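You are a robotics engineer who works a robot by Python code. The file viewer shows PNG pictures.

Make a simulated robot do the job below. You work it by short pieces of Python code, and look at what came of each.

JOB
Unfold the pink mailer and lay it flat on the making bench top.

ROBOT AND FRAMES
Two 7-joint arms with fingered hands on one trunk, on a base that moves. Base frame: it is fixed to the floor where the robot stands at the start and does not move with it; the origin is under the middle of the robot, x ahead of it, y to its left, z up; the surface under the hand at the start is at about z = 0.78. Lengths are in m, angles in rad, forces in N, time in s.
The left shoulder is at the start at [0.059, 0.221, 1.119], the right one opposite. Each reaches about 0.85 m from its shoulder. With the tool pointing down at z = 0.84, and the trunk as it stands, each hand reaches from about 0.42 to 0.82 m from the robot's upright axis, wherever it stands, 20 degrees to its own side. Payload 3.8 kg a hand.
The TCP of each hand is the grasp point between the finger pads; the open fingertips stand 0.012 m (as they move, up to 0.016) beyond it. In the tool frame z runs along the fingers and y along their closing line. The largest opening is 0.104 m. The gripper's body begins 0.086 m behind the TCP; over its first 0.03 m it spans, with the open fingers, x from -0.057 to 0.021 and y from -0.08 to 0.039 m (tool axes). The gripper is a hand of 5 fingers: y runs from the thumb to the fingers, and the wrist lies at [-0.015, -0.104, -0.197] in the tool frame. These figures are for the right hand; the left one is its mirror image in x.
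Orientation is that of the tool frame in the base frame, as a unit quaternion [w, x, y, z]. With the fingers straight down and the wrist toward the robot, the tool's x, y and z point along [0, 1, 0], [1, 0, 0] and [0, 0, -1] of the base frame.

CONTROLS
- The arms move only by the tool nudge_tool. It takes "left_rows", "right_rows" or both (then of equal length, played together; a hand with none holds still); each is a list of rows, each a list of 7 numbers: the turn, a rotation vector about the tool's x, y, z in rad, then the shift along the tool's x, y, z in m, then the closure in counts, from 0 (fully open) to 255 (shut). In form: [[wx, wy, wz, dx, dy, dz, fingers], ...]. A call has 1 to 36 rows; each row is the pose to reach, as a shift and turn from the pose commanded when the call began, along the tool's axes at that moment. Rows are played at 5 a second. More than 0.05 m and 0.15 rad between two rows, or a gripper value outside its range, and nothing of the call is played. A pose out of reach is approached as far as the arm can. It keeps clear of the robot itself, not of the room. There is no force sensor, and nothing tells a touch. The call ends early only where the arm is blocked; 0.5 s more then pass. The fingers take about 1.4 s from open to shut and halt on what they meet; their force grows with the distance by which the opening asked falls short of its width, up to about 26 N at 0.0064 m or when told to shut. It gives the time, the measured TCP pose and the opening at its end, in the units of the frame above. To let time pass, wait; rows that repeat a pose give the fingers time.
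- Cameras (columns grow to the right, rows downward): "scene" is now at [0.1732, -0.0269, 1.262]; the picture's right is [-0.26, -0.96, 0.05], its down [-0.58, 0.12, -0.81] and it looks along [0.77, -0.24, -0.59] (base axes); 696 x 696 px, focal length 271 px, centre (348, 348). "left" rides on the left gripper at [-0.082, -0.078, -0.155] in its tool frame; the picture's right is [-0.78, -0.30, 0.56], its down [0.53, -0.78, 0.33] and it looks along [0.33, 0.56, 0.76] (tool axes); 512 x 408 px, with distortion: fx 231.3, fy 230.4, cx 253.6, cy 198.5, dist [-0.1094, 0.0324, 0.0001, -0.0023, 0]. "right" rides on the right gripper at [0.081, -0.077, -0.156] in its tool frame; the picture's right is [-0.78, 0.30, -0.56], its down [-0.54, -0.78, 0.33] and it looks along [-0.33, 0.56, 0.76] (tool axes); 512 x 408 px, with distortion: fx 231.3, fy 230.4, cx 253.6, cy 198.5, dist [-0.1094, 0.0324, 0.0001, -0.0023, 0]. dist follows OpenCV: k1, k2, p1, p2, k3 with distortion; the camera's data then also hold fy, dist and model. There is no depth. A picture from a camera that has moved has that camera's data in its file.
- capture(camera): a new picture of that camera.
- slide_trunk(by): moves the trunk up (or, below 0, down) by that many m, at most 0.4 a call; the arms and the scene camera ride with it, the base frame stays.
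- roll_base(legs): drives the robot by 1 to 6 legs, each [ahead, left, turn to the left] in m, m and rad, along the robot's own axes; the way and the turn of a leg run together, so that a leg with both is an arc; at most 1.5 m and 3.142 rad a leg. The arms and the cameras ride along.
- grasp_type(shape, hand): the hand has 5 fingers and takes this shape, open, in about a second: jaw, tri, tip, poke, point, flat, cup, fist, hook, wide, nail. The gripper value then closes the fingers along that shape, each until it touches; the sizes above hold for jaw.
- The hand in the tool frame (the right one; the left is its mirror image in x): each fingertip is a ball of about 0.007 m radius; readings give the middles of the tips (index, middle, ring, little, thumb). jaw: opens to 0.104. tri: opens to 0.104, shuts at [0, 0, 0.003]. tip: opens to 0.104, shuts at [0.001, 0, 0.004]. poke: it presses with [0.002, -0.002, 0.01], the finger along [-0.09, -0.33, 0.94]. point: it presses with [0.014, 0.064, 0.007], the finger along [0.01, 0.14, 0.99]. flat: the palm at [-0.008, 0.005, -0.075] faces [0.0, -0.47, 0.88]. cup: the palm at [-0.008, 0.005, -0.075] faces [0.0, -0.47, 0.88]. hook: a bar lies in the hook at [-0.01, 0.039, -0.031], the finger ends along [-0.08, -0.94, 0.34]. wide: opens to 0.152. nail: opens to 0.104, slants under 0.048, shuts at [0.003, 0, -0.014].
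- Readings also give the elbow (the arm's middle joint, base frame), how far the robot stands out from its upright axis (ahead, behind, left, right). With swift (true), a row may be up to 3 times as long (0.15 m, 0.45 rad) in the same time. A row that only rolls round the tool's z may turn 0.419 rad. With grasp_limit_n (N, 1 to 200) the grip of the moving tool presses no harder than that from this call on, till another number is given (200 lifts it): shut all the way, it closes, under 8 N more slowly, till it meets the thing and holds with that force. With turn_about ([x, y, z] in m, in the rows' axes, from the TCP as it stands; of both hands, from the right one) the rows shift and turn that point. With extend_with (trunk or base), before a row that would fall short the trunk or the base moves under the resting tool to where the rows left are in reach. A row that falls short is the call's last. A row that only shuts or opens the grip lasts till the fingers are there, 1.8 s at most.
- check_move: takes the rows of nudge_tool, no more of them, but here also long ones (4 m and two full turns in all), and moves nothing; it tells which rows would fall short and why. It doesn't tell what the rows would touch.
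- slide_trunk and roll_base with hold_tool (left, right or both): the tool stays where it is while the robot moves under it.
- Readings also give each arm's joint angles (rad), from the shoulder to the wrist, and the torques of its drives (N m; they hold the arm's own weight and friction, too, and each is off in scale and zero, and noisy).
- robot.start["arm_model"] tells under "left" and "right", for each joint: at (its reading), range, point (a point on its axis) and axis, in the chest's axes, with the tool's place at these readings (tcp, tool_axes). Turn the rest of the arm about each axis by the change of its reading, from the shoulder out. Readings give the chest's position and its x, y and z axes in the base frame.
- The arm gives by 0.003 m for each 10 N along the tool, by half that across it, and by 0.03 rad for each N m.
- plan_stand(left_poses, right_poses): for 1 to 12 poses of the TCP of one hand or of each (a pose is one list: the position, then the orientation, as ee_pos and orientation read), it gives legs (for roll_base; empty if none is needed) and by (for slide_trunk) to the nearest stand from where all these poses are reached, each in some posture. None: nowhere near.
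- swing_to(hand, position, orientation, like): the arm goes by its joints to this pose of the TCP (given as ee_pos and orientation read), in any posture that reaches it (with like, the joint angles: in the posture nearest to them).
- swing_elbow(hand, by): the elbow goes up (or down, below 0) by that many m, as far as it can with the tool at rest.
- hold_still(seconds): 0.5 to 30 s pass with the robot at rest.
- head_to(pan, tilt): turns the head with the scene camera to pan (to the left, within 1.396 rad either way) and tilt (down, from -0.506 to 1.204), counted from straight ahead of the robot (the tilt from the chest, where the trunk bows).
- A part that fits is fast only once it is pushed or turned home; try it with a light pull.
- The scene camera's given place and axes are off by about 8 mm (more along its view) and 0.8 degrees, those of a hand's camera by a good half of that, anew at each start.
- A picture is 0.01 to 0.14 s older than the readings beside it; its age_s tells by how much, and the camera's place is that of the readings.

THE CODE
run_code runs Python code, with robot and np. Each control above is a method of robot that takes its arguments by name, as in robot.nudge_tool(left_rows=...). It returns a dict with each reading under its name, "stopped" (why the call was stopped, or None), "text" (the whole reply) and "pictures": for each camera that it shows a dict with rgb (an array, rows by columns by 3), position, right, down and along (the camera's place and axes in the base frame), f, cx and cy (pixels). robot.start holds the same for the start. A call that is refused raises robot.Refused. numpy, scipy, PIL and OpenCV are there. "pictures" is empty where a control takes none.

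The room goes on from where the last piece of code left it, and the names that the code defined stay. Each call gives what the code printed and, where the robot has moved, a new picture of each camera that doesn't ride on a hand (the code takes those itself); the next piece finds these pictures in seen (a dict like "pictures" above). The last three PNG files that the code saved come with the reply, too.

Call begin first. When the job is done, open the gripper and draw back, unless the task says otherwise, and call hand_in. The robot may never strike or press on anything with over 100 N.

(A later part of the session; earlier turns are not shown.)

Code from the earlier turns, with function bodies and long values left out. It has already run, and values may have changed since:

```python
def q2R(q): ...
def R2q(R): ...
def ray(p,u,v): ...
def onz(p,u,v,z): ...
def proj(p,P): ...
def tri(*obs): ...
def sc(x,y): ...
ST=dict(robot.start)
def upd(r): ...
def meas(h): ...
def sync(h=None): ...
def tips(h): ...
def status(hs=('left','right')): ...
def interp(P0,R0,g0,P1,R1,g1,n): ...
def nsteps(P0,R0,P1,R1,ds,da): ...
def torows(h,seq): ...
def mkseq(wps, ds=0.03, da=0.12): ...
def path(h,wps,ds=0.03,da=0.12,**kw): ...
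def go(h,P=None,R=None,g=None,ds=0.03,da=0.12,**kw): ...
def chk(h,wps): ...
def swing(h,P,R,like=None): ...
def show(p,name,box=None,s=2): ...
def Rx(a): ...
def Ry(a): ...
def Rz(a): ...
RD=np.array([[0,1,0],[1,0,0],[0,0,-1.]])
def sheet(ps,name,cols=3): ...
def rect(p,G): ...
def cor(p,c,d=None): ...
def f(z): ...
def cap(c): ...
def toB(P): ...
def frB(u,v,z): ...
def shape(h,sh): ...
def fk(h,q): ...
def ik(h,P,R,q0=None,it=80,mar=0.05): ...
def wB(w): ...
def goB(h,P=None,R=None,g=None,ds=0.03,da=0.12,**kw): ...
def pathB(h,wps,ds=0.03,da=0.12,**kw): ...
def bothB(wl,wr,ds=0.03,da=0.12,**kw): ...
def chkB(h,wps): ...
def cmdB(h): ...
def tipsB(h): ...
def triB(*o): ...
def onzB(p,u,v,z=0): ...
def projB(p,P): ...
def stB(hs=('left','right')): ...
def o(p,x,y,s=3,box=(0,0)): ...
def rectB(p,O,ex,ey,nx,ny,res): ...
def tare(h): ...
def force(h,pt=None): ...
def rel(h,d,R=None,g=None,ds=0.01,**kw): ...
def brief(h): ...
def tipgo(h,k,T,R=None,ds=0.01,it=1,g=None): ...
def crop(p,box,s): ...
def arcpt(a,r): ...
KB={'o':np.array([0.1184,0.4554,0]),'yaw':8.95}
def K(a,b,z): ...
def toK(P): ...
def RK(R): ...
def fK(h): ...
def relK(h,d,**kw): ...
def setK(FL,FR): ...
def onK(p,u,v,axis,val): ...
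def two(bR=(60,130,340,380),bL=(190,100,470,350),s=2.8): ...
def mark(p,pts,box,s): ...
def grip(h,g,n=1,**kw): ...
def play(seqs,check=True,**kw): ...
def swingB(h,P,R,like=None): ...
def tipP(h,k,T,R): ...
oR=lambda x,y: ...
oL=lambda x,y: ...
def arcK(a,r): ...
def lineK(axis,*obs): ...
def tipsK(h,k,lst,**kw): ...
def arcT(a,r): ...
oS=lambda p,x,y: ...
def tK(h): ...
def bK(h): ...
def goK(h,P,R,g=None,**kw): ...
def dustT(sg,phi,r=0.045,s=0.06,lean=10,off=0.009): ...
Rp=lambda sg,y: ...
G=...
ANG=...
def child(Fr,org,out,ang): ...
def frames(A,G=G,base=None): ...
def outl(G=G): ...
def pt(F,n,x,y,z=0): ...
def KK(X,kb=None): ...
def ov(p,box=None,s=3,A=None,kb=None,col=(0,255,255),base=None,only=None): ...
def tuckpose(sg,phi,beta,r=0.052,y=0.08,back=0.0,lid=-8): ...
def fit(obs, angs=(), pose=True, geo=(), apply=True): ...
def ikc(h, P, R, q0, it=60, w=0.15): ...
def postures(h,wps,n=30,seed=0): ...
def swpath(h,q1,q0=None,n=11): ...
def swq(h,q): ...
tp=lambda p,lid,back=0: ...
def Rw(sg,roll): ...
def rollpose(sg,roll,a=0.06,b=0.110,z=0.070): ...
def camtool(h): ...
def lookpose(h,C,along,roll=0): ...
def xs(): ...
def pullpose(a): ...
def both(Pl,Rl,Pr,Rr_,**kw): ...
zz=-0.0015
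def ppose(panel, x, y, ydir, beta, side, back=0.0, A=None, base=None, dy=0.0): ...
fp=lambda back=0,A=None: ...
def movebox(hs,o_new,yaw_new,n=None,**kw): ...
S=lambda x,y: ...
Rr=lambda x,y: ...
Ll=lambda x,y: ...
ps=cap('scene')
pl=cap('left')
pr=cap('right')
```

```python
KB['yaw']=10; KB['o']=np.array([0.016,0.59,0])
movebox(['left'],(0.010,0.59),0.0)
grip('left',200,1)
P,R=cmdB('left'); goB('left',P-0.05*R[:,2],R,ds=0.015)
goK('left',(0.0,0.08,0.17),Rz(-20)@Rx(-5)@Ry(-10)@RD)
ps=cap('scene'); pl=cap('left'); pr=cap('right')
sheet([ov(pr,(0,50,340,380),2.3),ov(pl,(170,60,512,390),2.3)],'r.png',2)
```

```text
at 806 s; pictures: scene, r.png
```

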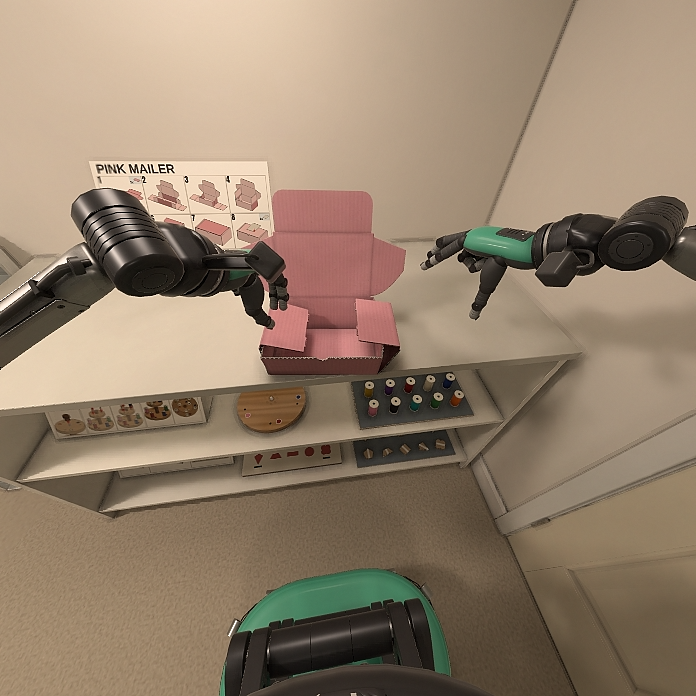

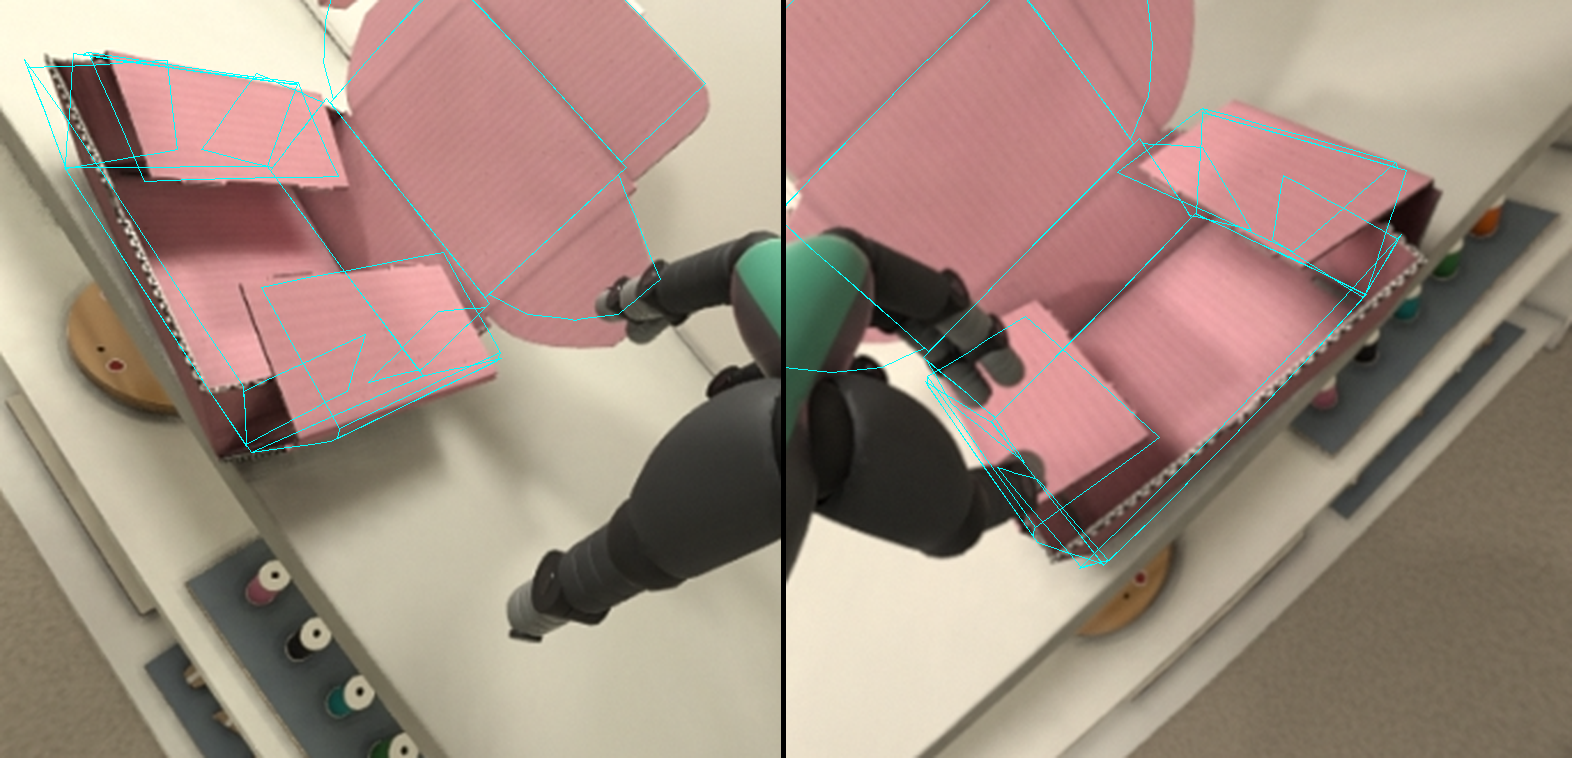

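```python
Rr=lambda x,y:o(pr,x,y,2.3,(0,50)); Ll=lambda x,y:o(pl,x-786,y,2.3,(170,60))
KB['yaw']=-7
fit([(Rr(204,389),'front','Hf',0.110),(Rr(47,57),'front','Hf',-0.110),(Rr(222,458),'base',0,-0.1145,zz),(Rr(241,283),'inR','Hi','-Wi',zz),(Rr(294,425),'inR',0,'-Wi',zz),(Rr(497,362),'inR',0,'Wi',zz),(Rr(443,264),'inR','Hi','Wi',zz),(Rr(347,187),'inL','Hi','-Wi',zz),(Rr(108,52),'inL',0,'Wi',zz),(Rr(636,190),'lid','L','-Bl'),
(Ll(1426,259),'front','Hf',0.110),(Ll(1054,562),'front','Hf',-0.110),(Ll(1320,257),'inR','Hi','-Wi',zz),(Ll(1231,101),'inR',0,'Wi',zz),(Ll(1434,181),'inR',0,'-Wi',zz),(Ll(1140,165),'inR','Hi','Wi',zz),(Ll(1034,301),'inL','Hi','-Wi',zz),(Ll(1152,435),'inL','Hi','Wi',zz),
(o(ps,267.5,374.5,1),'base',0,0.1145,zz),(o(ps,380,372.5,1),'base',0,-0.1145,zz)],('front','inR','outR','back','inL'))
grip('left',255,1,grasp_limit_n=12)
RLh=Rz(-20)@RD
goK('left',(0.065,-0.012,0.12),RLh); goK('left',(0.07,-0.012,0.028),RLh,ds=0.02); tare('left'); goK('left',(0.07,-0.012,0.005),RLh,ds=0.006); bK('left')
shape('right','point')
Rq=lambda sg,y=20,p=50: Rz(-sg*y)@Ry(-p)@RD
tipsK('right',0,[((-0.03,-0.16,0.13),Rq(-1)),((-0.025,-0.138,0.075),Rq(-1))]); bK('right')
ps=cap('scene'); pl=cap('left'); pr=cap('right')
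sheet([ov(pr,(60,30,400,360),2.3),ov(pl,(170,30,512,360),2.3)],'r.png',2)
```

```text
KB [0.0081 0.594  0.    ] -6.5 {'front': np.float64(73.8), 'inR': np.float64(59.4), 'outR': np.float64(64.3), 'back': np.float64(72.9), 'inL': np.float64(66.1)} {} res [0.4 1.4 2.2 1.1 5.3 4.3 0.4 1.2 1.  0.5 1.3 0.8 6.5 1.7 3.  1.3 0.8 0.7
 0.5 2.5]
l cmdK [ 0.07  -0.012  0.005] idx [ 0.0675 -0.0215  0.0107] th [ 0.0658 -0.0117  0.0124] F [ -0.5  -3.  -14. ] q [ 1.19  0.31 -1.18  1.48  0.65 -1.15  0.63]
point 0.0 [[0.0132, 0.0623, 0.0022], [-0.0097, -0.0078, -0.0521], [-0.0248, -0.0097, -0.0572], [-0.0364, -0.0102, -0.0619], [0.018, 0.0328, -0.0265]]
r cmdK [-0.0597 -0.1647  0.0287] idx [-0.0265 -0.1392  0.072 ] th [-0.0678 -0.1492  0.0694] F [-12.8  -7.1   5. ] q [ 0.86  1.35 -1.64  2.31 -1.15 -1.02  2.14]
at 816 s; pictures: scene, r.png
```

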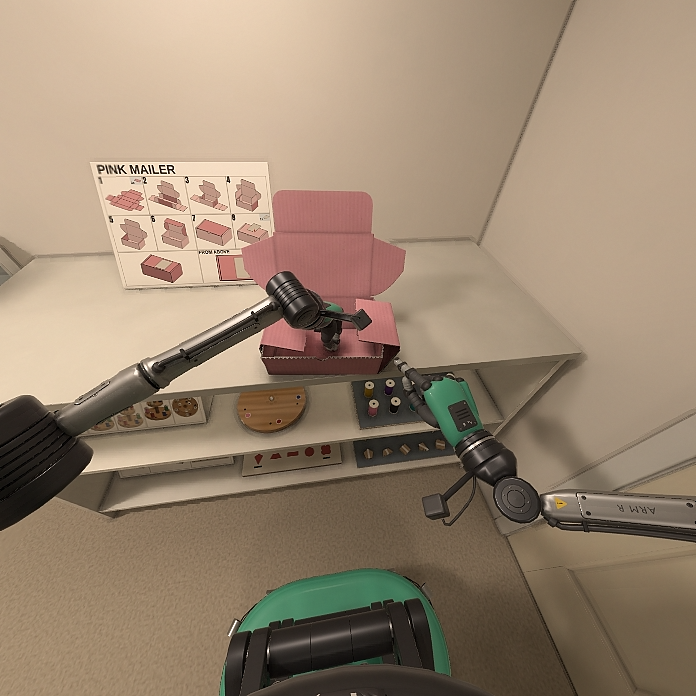

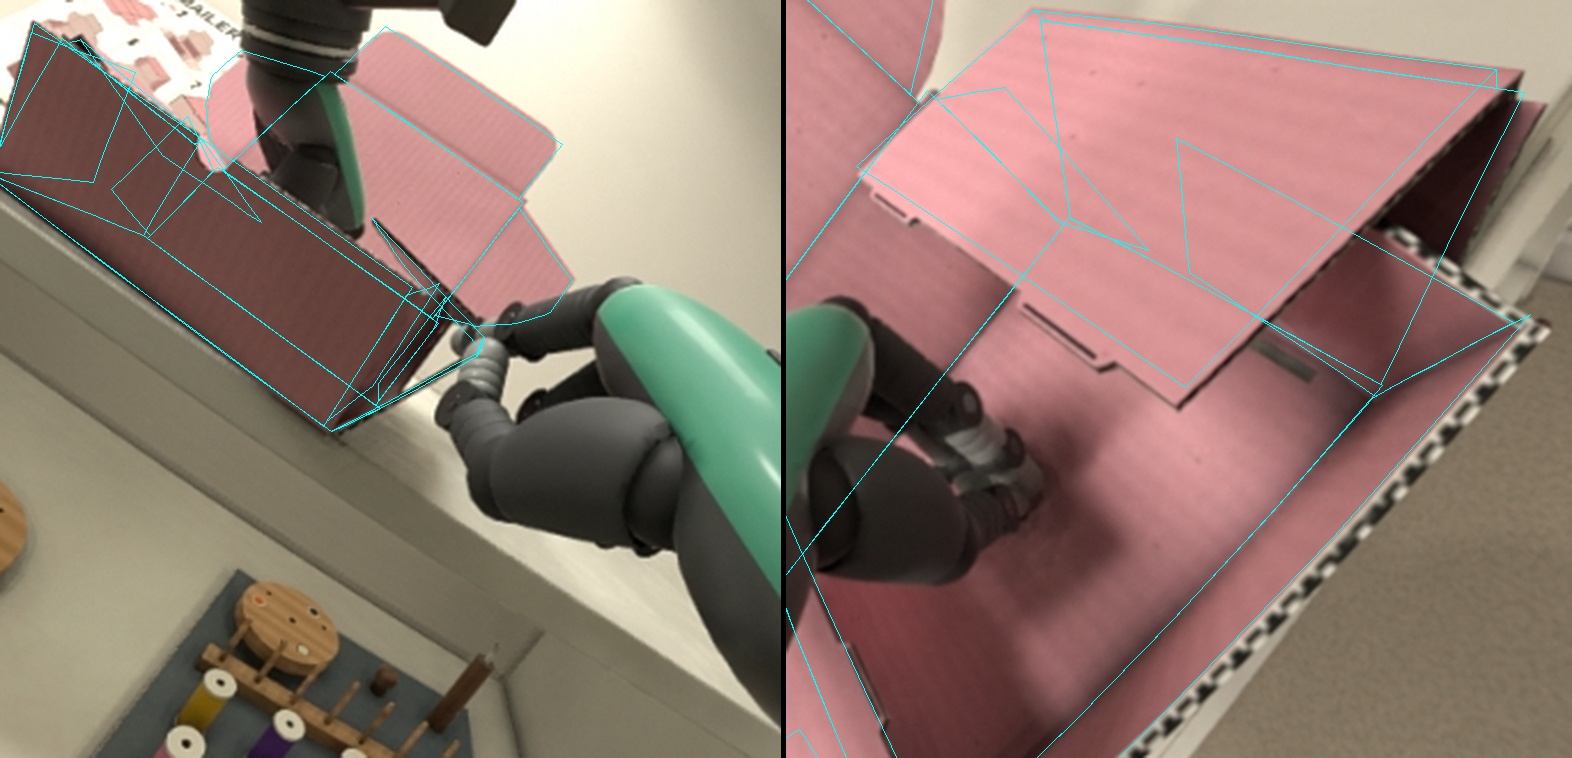

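```python
def sideT(sg,th,r=0.066,a=0.018,off=0.009):
    t=np.radians(th); return np.array([a,sg*(0.113+r*np.cos(t)-off*np.sin(t)),0.0015+r*np.sin(t)+off*np.cos(t)])
tipsK('right',0,[((-0.015,-0.134,0.07),Rq(-1)),((0.016,-0.132,0.066),Rq(-1))],ds=0.012)
pr=cap('right'); a1=crop(pr,(120,50,400,300),2.6)
tipsK('right',0,[(sideT(-1,t),Rq(-1,15,50)) for t in (60,50,40,30,20)],ds=0.012); bK('right')
pr=cap('right'); pl=cap('left'); ps=cap('scene'); sheet([a1,crop(pr,(120,50,400,300),2.6),crop(pl,(232,0,512,250),2.6),crop(ps,(290,255,460,405),4.3)],'r.png',2)
```

```text
r cmdK [-0.0176 -0.1952 -0.0099] idx [ 0.0162 -0.1698  0.0394] th [-0.0234 -0.1775  0.0263] F [-7.6 -7.5  4.7] q [ 0.82  1.26 -1.6   2.1  -1.15 -1.03  2.22]
at 819 s; pictures: scene, r.png
```

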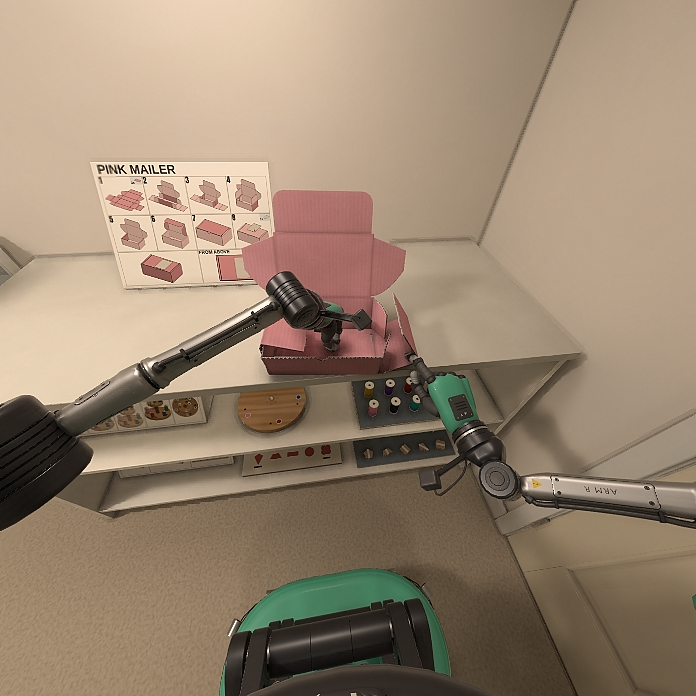

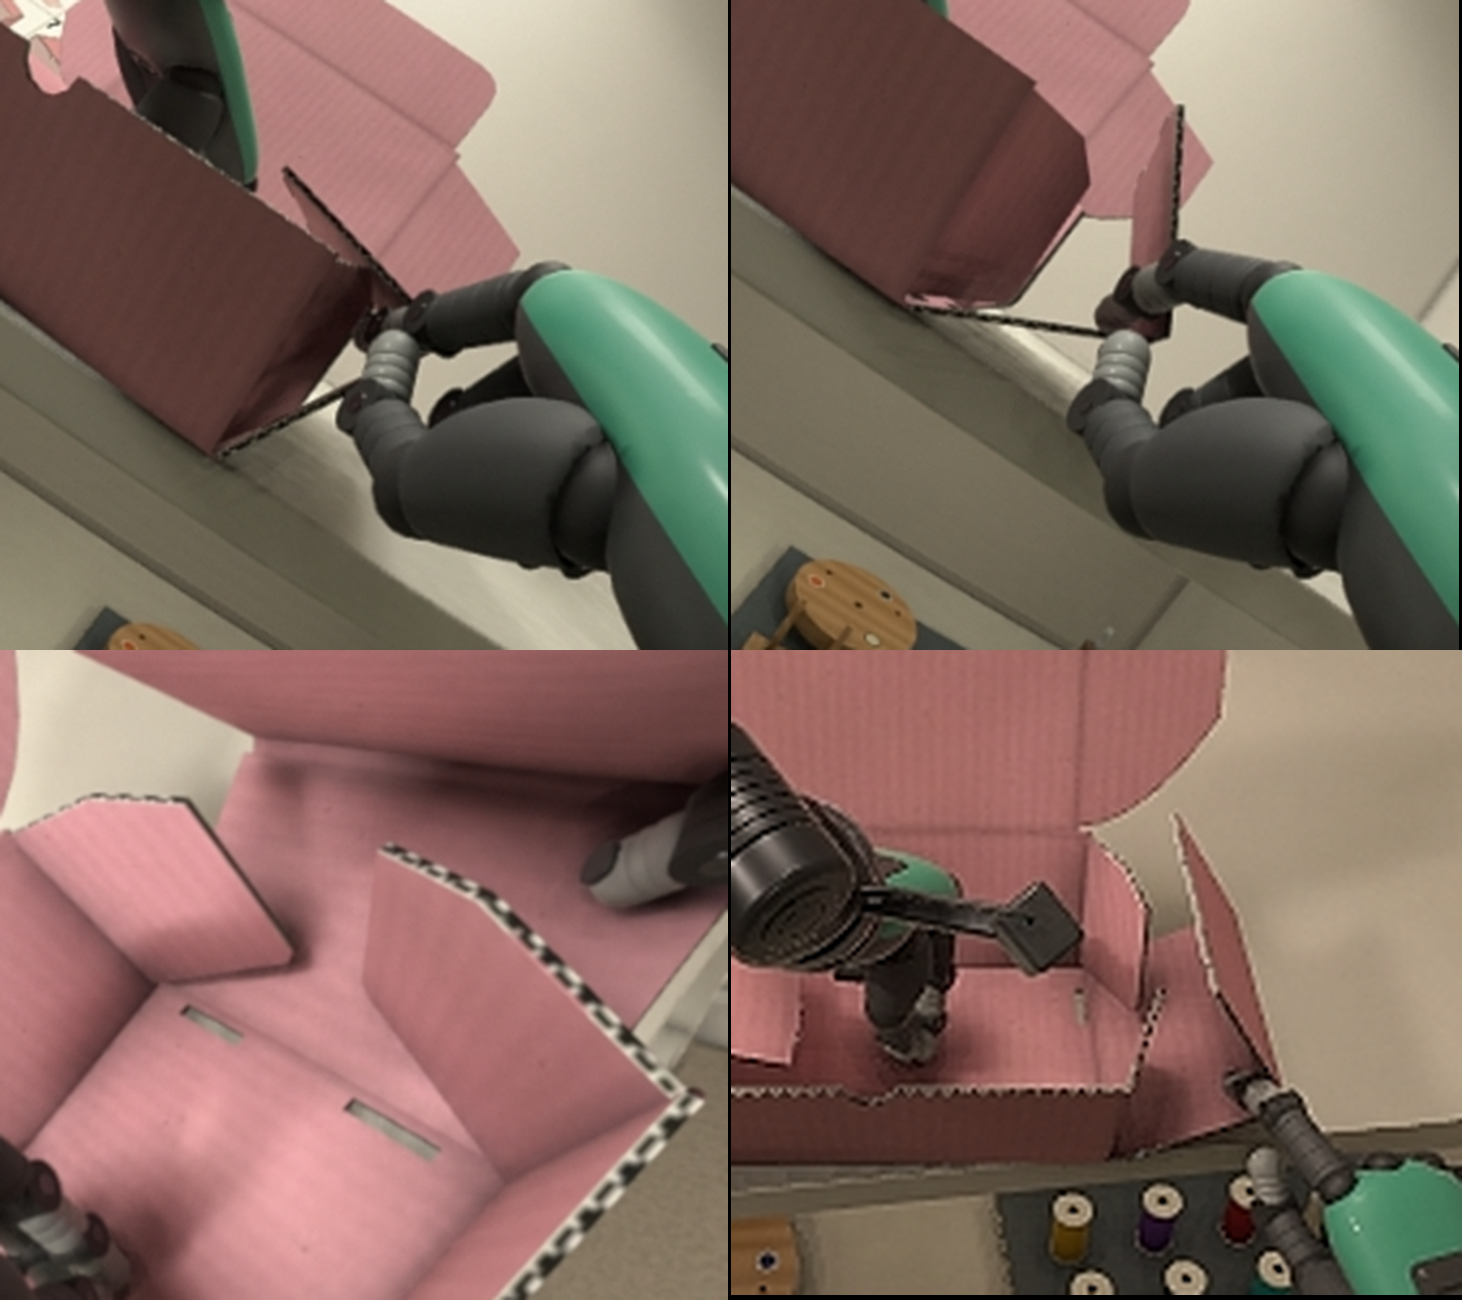

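```python
def rollout(h,sg,pts=((0.170,0.06),(0.19,0.066),(0.21,0.062),(0.23,0.05),(0.248,0.032),(0.255,0.016),(0.255,0.008))):
    n=len(pts)
    tipsK(h,0,[((0.02+0.004*i/n,sg*b,z),Rq(sg,10-10*i/n,48-8*i/n)) for i,(b,z) in enumerate(pts)],ds=0.012); bK(h)
rollout('right',-1)
pr=cap('right'); ps=cap('scene'); a1=crop(pr,(100,50,400,300),2.6); a2=crop(ps,(290,255,490,405),3.9)
tipsK('right',0,[((0.022,-0.25,0.03),Rq(-1,0,40)),((0.02,-0.228,0.06),Rq(-1,0,40)),((0.02,-0.205,0.08),Rq(-1,0,40)),((-0.03,-0.205,0.09),Rq(-1,5,40))],ds=0.015)
pr=cap('right'); ps=cap('scene'); pl=cap('left')
ANG.update(outR=22,spR=22,inR=22,efR=68,ebR=68)
sheet([a1,a2,ov(pr,(100,50,400,300),2.6),ov(ps,(290,255,490,405),3.9)],'r.png',2)
```

```text
r cmdK [-0.0225 -0.2712 -0.0383] idx [ 0.0234 -0.2568  0.0085] th [-0.0196 -0.2543  0.0048] F [-5.3 -5.6 -3.1] q [ 0.77  1.35 -1.55  2.13 -0.89 -1.1   2.17]
at 826 s; pictures: scene, r.png
```

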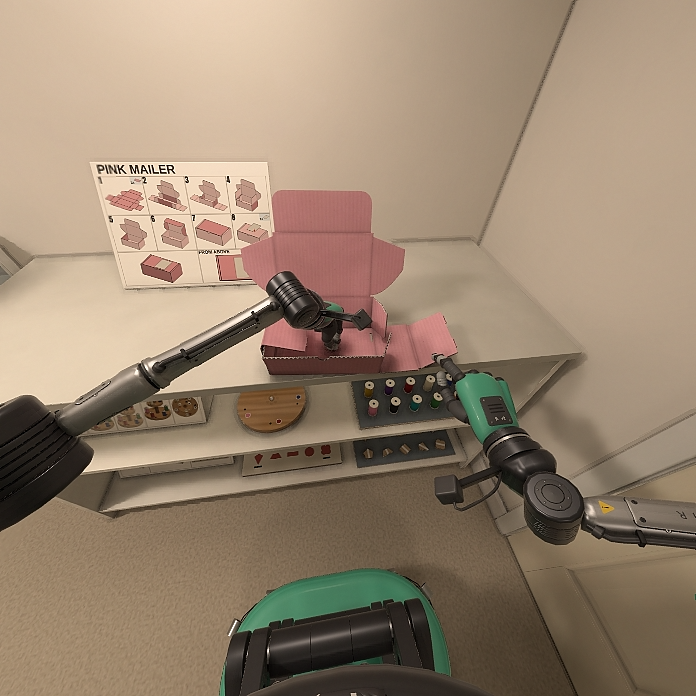

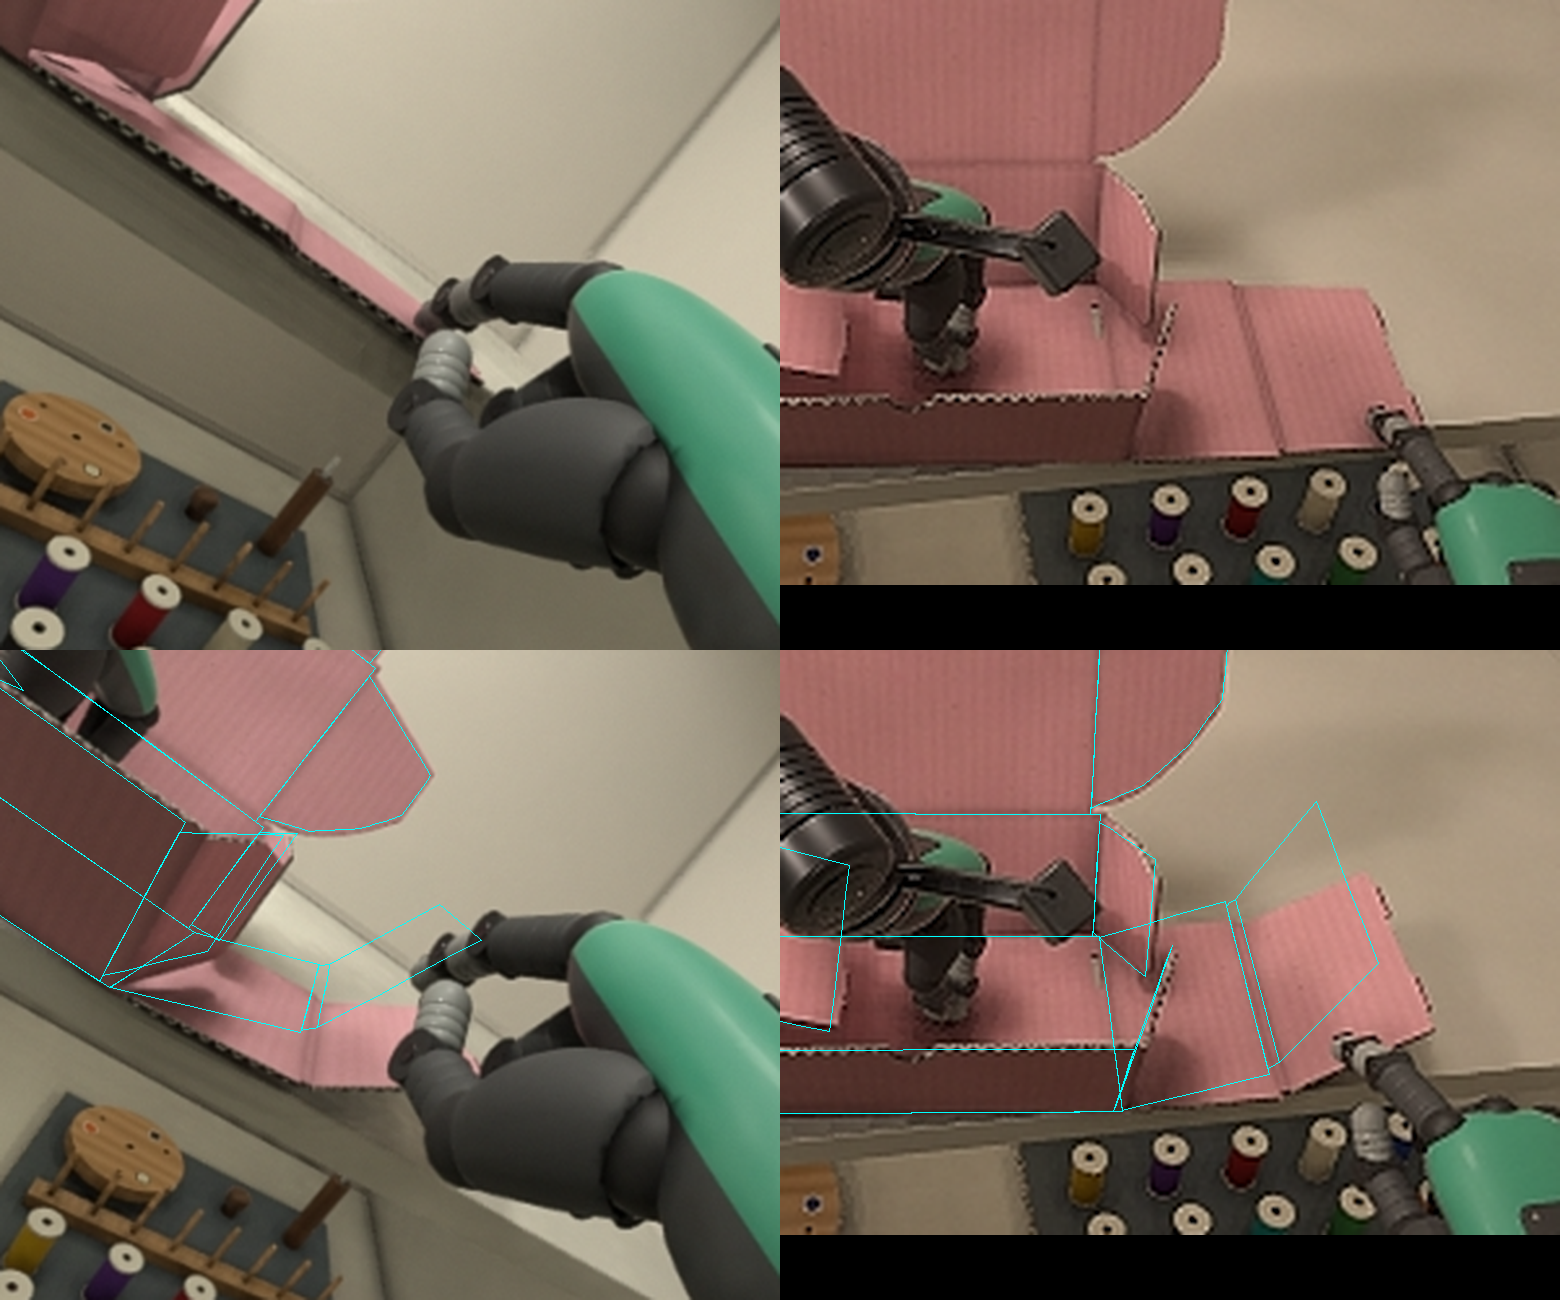

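```python
S=lambda x,y:o(ps,x-780,y-650,3.9,(290,255)); Rr=lambda x,y:o(pr,x,y-650,2.6,(100,50))
ANG.update(outR=8,spR=11,inR=11)
fit([(S(1364,872),'inR','Hi','Wi'),(S(1433,1029),'inR','Hi','-Wi'),(S(1280,1098),'outR','Ho','-Wo'),(S(1230,922),'outR','Ho','Wo'),(Rr(307,1088),'outR','Ho','-Wo')],('outR','inR'),pose=False)
P,R=lookpose('right',(-0.13,-0.19,0.03),(0.8,-0.55,0.15),-15); print(P)
low=[np.round(P+R@[x,y,z],3) for x in(0.03,-0.058) for y in (-0.06,0.06) for z in (-0.02,-0.12)]; print(low)
sheet([ov(pl,(200,0,512,260),2.6),ov(ps,(290,255,490,405),3.9)],'r.png',2)
```

```text
KB [0.0081 0.594  0.    ] -6.5 {'outR': np.float64(8.1), 'inR': np.float64(14.4)} {} res [ 0.4  1.6  2.2  0.7 10.3]
[ 0.0227 -0.3061  0.0242]
[array([-0.008, -0.257, -0.015]), array([-0.102, -0.248,  0.02 ]), array([ 0.028, -0.295,  0.093]), array([-0.065, -0.285,  0.128]), array([-0.025, -0.34 , -0.038]), array([-0.119, -0.331, -0.004]), array([ 0.011, -0.378,  0.07 ]), array([-0.082, -0.368,  0.104])]
at 826 s; pictures: r.png
```

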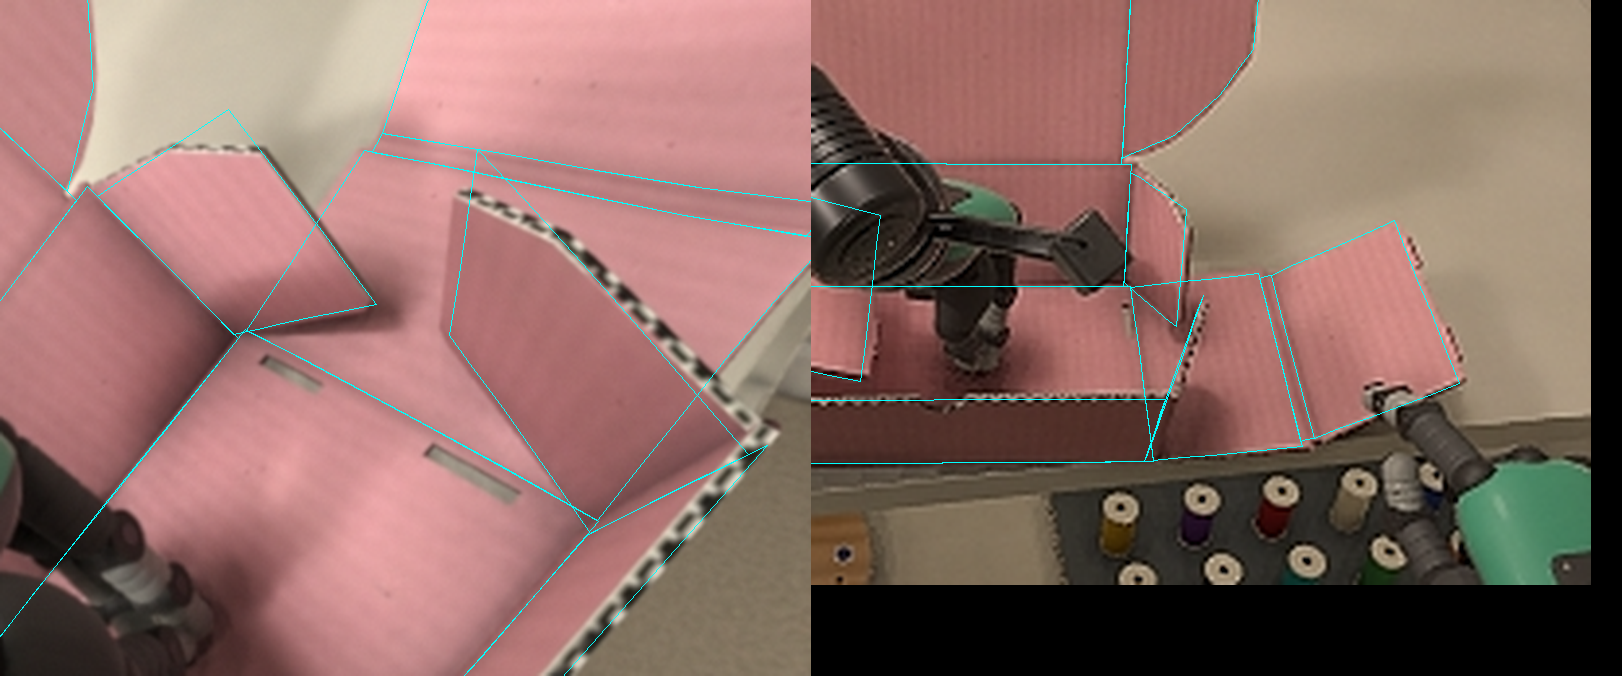

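```python
def outl(G=G):
    rc=lambda l,w:[(0,-w),(l,-w),(l,w),(0,w)]
    O={'base':[(G['A0'],-G['Bs']),(G['A1'],-G['Bs']),(G['A1'],G['Bs']),(G['A0'],G['Bs'])],'front':rc(G['Hf'],G['Be']),'back':rc(G['Hb'],G['Be']),'lid':rc(G['L'],G['Bl']),'tuck':rc(G['T'],G['Bt'])}
    for s,sg in (('L',1),('R',-1)):
        O['out'+s]=rc(G['Ho'],G['Wo']);O['sp'+s]=rc(G['Sp'],G['Wi']);O['in'+s]=rc(G['Hi'],G['Wi'])
        e=[(0,0.003),(G['E'],0.003),(G['E'],0.060),(0.038,0.076),(0,0.076)]
        O['ef'+s]=[(x,sg*y) for x,y in e];O['eb'+s]=[(x,-sg*y) for x,y in e]
        O['dust'+s]=[(x,-sg*y) for x,y in [(0,0.004),(0.03,0.014),(0.055,0.038),(G['D'],0.066),(G['D'],0.103),(0,0.128)]]
    return O
G['E']=0.065
tipsK('right',0,[((-0.03,-0.19,0.17),Rq(-1,25,20))])
shape('right','tri'); grip('right',170)
ep=lambda s,phi,back=0,beta=10: ppose('ef'+s,0.036,(1 if s=='L' else -1)*0.058,1,beta,(1 if s=='L' else -1),back,dict(ANG,**{'ef'+s:phi}),dy=0.002)
w=[ep('R',68,0.05)]+[ep('R',p) for p in np.linspace(68,-28,9)]
print(chkB('right',[(K(*P),RK(R)) for P,R in w]))
goK('right',*ep('R',68,0.045)); bK('right')
pr=cap('right'); pl=cap('left'); sheet([ov(pr,(100,120,400,380),2.6),ov(pl,(200,0,512,260),2.6)],'r.png',2)
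```

```text
Traceback (most recent call last):
  File "code75", line 3, in tipsK
    return pathB(h,[(tipP(h,k,K(*T),RK(Rr)),RK(Rr)) for T,Rr in lst],**kw)
  File "code11", line 6, in pathB
    def pathB(h,wps,ds=0.03,da=0.12,**kw): return path(h,[wB(w) for w in wps],ds,da,**kw)
                                                  ~~~~^^^^^^^^^^^^^^^^^^^^^^^^^^^^^^^^^^^
  File "code3", line 53, in path
    def path(h,wps,ds=0.03,da=0.12,**kw): return play(mkseq({h:wps},ds,da),**kw)
                                                 ~~~~^^^^^^^^^^^^^^^^^^^^^^^^^^^
  File "code48", line 8, in play
    if 'fall short' in t: raise RuntimeError(t)
                          ^^^^^^^^^^^^^^^^^^^^^
RuntimeError: right hand would fall short: row 1, 2, 3, 4, 5 (row 1: joint 4 at its end (1 is at the shoulder); short by 0.022 m and 0.105 rad; the last pose is in reach with the trunk moved by 0.05 m; with extend_with the robot looks for a place from which the rows are in reach)
right fingertips at the last pose, as now bent (base frame): [[0.321, -0.428, 0.95], [0.246, -0.472, 0.98], [0.245, -0.488, 0.985], [0.246, -0.5, 0.989], [0.282, -0.434, 0.965]]
at 826 s; pictures: scene
```

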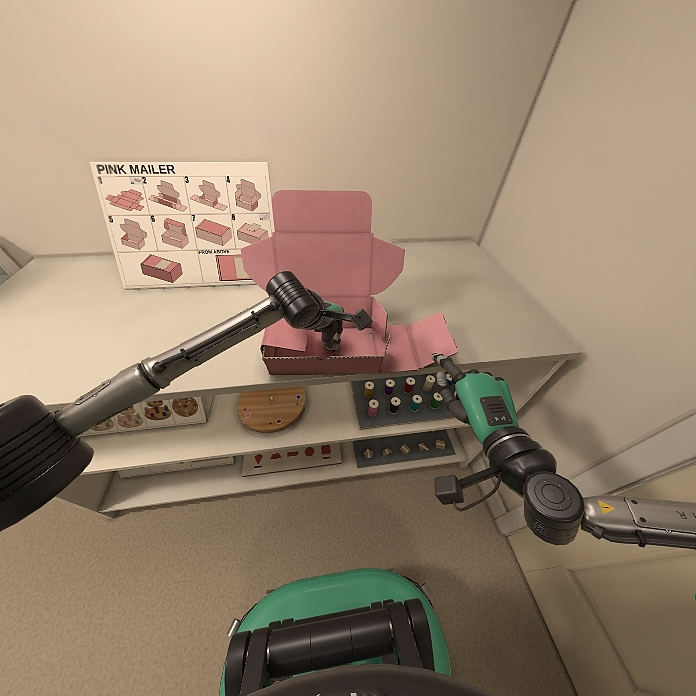

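```python
PL0,RL0=cmdB('left')
r=upd(robot.roll_base(legs=[[-0.06,0,0]],hold_tool='both')); sync('left'); sync('right'); print(r['stopped'], toB([*ST['robot x, y, heading'][:2],0])); bK('left')
goB('left',PL0,RL0,ds=0.004); bK('left')
tipsK('right',0,[((0.01,-0.17,0.17),Rq(-1,45,20))])
shape('right','tri'); grip('right',170)
ep=lambda s,phi,back=0,beta=10: ppose('ef'+s,0.036,(1 if s=='L' else -1)*0.058,1,beta,(1 if s=='L' else -1),back,dict(ANG,**{'ef'+s:phi}),dy=0.002)
w=[ep('R',68,0.05)]+[ep('R',p) for p in np.linspace(68,-28,9)]
print(chkB('right',[(K(*P),RK(R)) for P,R in w]))
goK('right',*ep('R',68,0.045)); bK('right')
pr=cap('right'); pl=cap('left'); sheet([ov(pr,(100,120,400,380),2.6),ov(pl,(200,0,512,260),2.6)],'r.png',2)
```

```text
None [-0.5133  0.6209 -0.78  ]
l cmdK [ 0.0709 -0.015   0.0145] idx [ 0.0686 -0.0238  0.0107] th [ 0.0669 -0.0141  0.0124] F [ -0.9  -0.  -11.8] q [ 1.2   0.31 -1.19  1.48  0.65 -1.15  0.64]
l cmdK [ 0.07  -0.012  0.005] idx [ 0.0683 -0.0225  0.011 ] th [ 0.0666 -0.0127  0.0125] F [ -1.    2.4 -11.9] q [ 1.2   0.32 -1.19  1.48  0.65 -1.14  0.64]
Traceback (most recent call last):
  File "code75", line 3, in tipsK
    return pathB(h,[(tipP(h,k,K(*T),RK(Rr)),RK(Rr)) for T,Rr in lst],**kw)
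  File "code11", line 6, in pathB
    def pathB(h,wps,ds=0.03,da=0.12,**kw): return path(h,[wB(w) for w in wps],ds,da,**kw)
                                                  ~~~~^^^^^^^^^^^^^^^^^^^^^^^^^^^^^^^^^^^
  File "code3", line 53, in path
    def path(h,wps,ds=0.03,da=0.12,**kw): return play(mkseq({h:wps},ds,da),**kw)
                                                 ~~~~^^^^^^^^^^^^^^^^^^^^^^^^^^^
  File "code48", line 8, in play
    if 'fall short' in t: raise RuntimeError(t)
                          ^^^^^^^^^^^^^^^^^^^^^
RuntimeError: right hand would fall short: row 1, 2, 3, 4, 5, 6 (row 1: joint 4 at its end (1 is at the shoulder); short by 0.015 m and 0.105 rad; another posture of the arm reaches the last pose; with extend_with the robot looks for a place from which the rows are in reach)
right fingertips at the last pose, as now bent (base frame): [[0.365, -0.414, 0.95], [0.309, -0.482, 0.98], [0.314, -0.497, 0.985], [0.319, -0.508, 0.989], [0.33, -0.433, 0.965]]
at 827 s; pictures: scene
```

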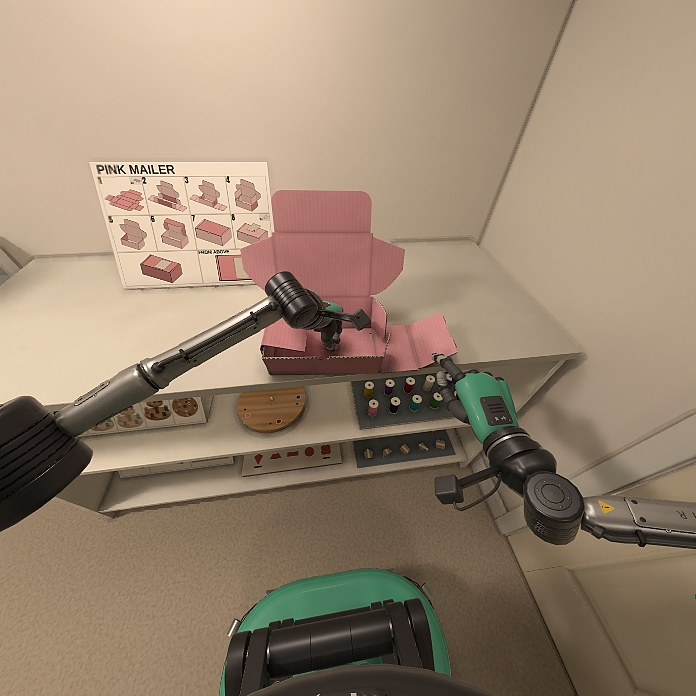

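```python
print([l for l in r['text'].split('\n') if not l.startswith(('left_','right_'))])
bK('right'); print(ST['trunk travel left (down, up)'])
P,R=cmdB('right')
for d in ((0,0,0.03),(0.02,0,0.04),(0.03,0.0,0.06),(0,-0.04,0.0)):
    print(d,chkB('right',[(P+np.array(d),R)])[:150])
```

```text
['clock: 826.0', 'trunk travel left (down, up): [-0.189, 0.267]', 'robot x, y, heading: [-0.1336, -0.1848, -0.073]', 'stands out: [0.639, 0.356, 0.359, 0.575]', 'chest position: [-0.1097, -0.1878, 1.114]', 'chest axes: [[0.9801, -0.0706, -0.1853], [0.0718, 0.9974, 0.0], [0.1848, -0.0133, 0.9827]]', 'head pan, tilt: [-0.15, 0.648]', 'cut short: leg 1']
r cmdK [-0.0757 -0.2233  0.0463] idx [-0.0285 -0.2049  0.0859] th [-0.0711 -0.2043  0.0852] F [-13.1  -4.5   5.1] q [ 0.84  1.49 -1.58  2.51 -0.77 -1.18  1.95]
[-0.189, 0.267]
(0, 0, 0.03) right hand would fall short: row 1 (row 1: joint 4 at its end (1 is at the shoulder); short by 0.03 m and 0.0 rad; the last pose is in reach with the 
(0.02, 0, 0.04) right hand would fall short: row 1 (row 1: joint 4 at its end (1 is at the shoulder); short by 0.043 m and 0.0 rad; the last pose is in reach with the
(0.03, 0.0, 0.06) right hand would fall short: row 1 (row 1: joint 4 at its end (1 is at the shoulder); short by 0.065 m and 0.0 rad; the last pose is in reach with the
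(0, -0.04, 0.0) every row is in reach
at 827 s; pictures: scene
```

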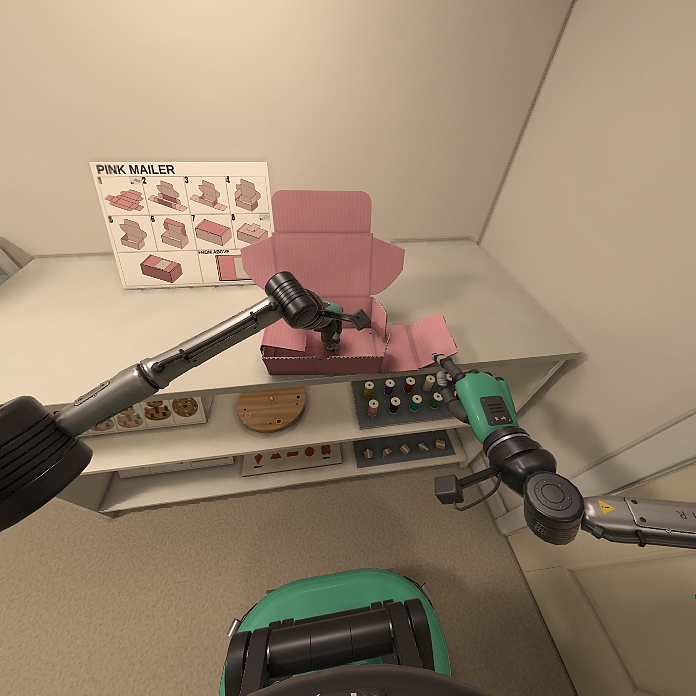

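```python
r=upd(robot.roll_base(legs=[[-0.06,0,0]],hold_tool='left')); sync('left'); sync('right'); print(r['text'][-120:], toB([*ST['robot x, y, heading'][:2],0])); bK('left'); bK('right')
goB('left',PL0,RL0,ds=0.004); bK('left')
tipsK('right',0,[((-0.04,-0.205,0.088),Rq(-1,8,38)),((0.0,-0.19,0.13),Rq(-1,30,28)),((0.01,-0.17,0.17),Rq(-1,45,20))])
shape('right','tri'); grip('right',170)
ep=lambda s,phi,back=0,beta=10: ppose('ef'+s,0.036,(1 if s=='L' else -1)*0.058,1,beta,(1 if s=='L' else -1),back,dict(ANG,**{'ef'+s:phi}),dy=0.002)
w=[ep('R',68,0.05)]+[ep('R',p) for p in np.linspace(68,-28,9)]
print(chkB('right',[(K(*P),RK(R)) for P,R in w]))
goK('right',*ep('R',68,0.045)); bK('right')
pr=cap('right'); pl=cap('left'); sheet([ov(pr,(100,120,400,380),2.6),ov(pl,(200,0,512,260),2.6)],'r.png',2)
```

```text
t axes: [[0.9802, -0.0695, -0.1853], [0.0707, 0.9975, 0.0002], [0.1848, -0.0133, 0.9827]]
head pan, tilt: [-0.15, 0.648] [-0.5685  0.6192 -0.78  ]
l cmdK [ 0.0707 -0.0133  0.0147] idx [ 0.0683 -0.0221  0.011 ] th [ 0.0667 -0.0124  0.0126] F [  0.2   3.  -10.9] q [ 1.27  0.18 -1.15  1.16  0.74 -1.04  0.45]
r cmdK [-0.1338 -0.2285  0.0469] idx [-0.0878 -0.2106  0.0872] th [-0.1304 -0.21    0.0866] F [-13.8  -5.    5.7] q [ 0.84  1.49 -1.58  2.51 -0.77 -1.18  1.95]
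l cmdK [ 0.07  -0.012  0.005] idx [ 0.0687 -0.0227  0.0108] th [ 0.0671 -0.0129  0.0124] F [  0.6  -1.2 -15.2] q [ 1.27  0.18 -1.15  1.16  0.74 -1.04  0.45]
tri 0.0951 [[0.009, 0.0586, 0.0029], [-0.0093, 0.0564, 0.004], [-0.0251, -0.0078, -0.0563], [-0.0362, -0.0096, -0.0623], [0.0006, -0.0562, 0.0034]]
every row is in reach
r cmdK [ 0.0127 -0.1231  0.1113] idx [ 0.0128 -0.0959  0.1074] th [ 0.004  -0.1459  0.1045] F [-0.5  3.3  5.3] q [ 1.41  0.94 -1.22  1.68  1.63 -0.95 -0.5 ]
at 836 s; pictures: scene, r.png
```

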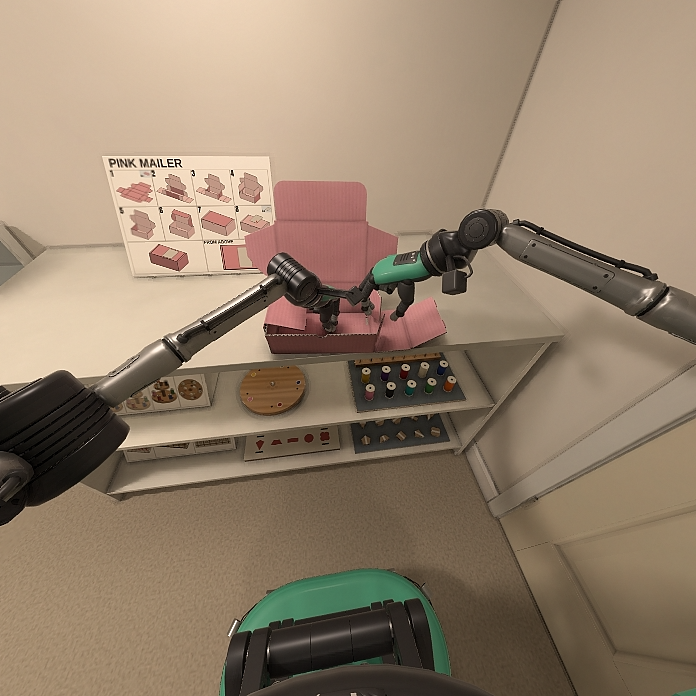

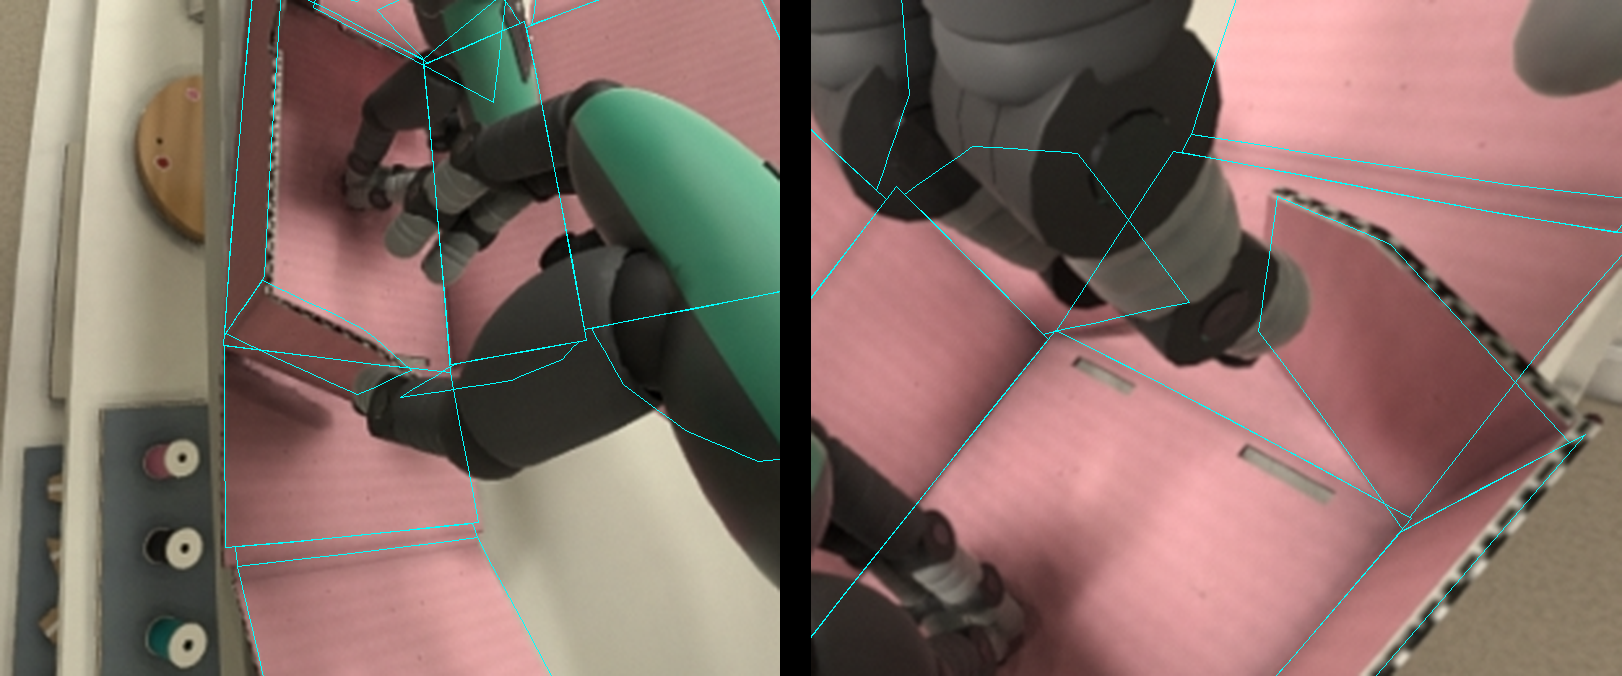

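```python
RLh=Rz(-35)@RD
goK('left',(0.07,-0.012,0.005),RLh,da=0.06); bK('left')
goK('right',*ep('R',68),ds=0.012); grip('right',255,1,grasp_limit_n=15)
pathB('right',[(K(*P),RK(R)) for P,R in [ep('R',p) for p in np.linspace(60,-22,9)]],da=0.09); bK('right')
pr=cap('right'); pl=cap('left'); A=dict(ANG,efR=-22); a1=ov(pr,(100,120,400,380),2.6,A=A); a2=ov(pl,(212,0,512,260),2.6,A=A)
pathB('right',[(K(*P),RK(R)) for P,R in [ep('R',p) for p in (-10,0)]],da=0.09); grip('right',170); goK('right',*ep('R',0,0.05))
pr=cap('right'); ps=cap('scene'); ANG['efR']=0
sheet([a1,a2,ov(pr,(100,120,400,380),2.6),ov(ps,(290,240,470,390),4.3)],'r.png',2)
```

```text
l cmdK [ 0.07  -0.012  0.005] idx [ 0.0704 -0.022   0.0103] th [ 0.0713 -0.0121  0.0119] F [ -1.9  -0.2 -12.5] q [ 1.28  0.18 -1.12  1.08  0.95 -0.98  0.06]
r cmdK [-0.0259 -0.1426  0.0539] idx [-0.0198 -0.1365  0.0537] th [-0.0334 -0.1374  0.0483] F [-3.2  1.2  7.8] q [ 0.98  0.92 -1.14  2.17  0.15 -1.44  1.74]
at 851 s; pictures: scene, r.png
```

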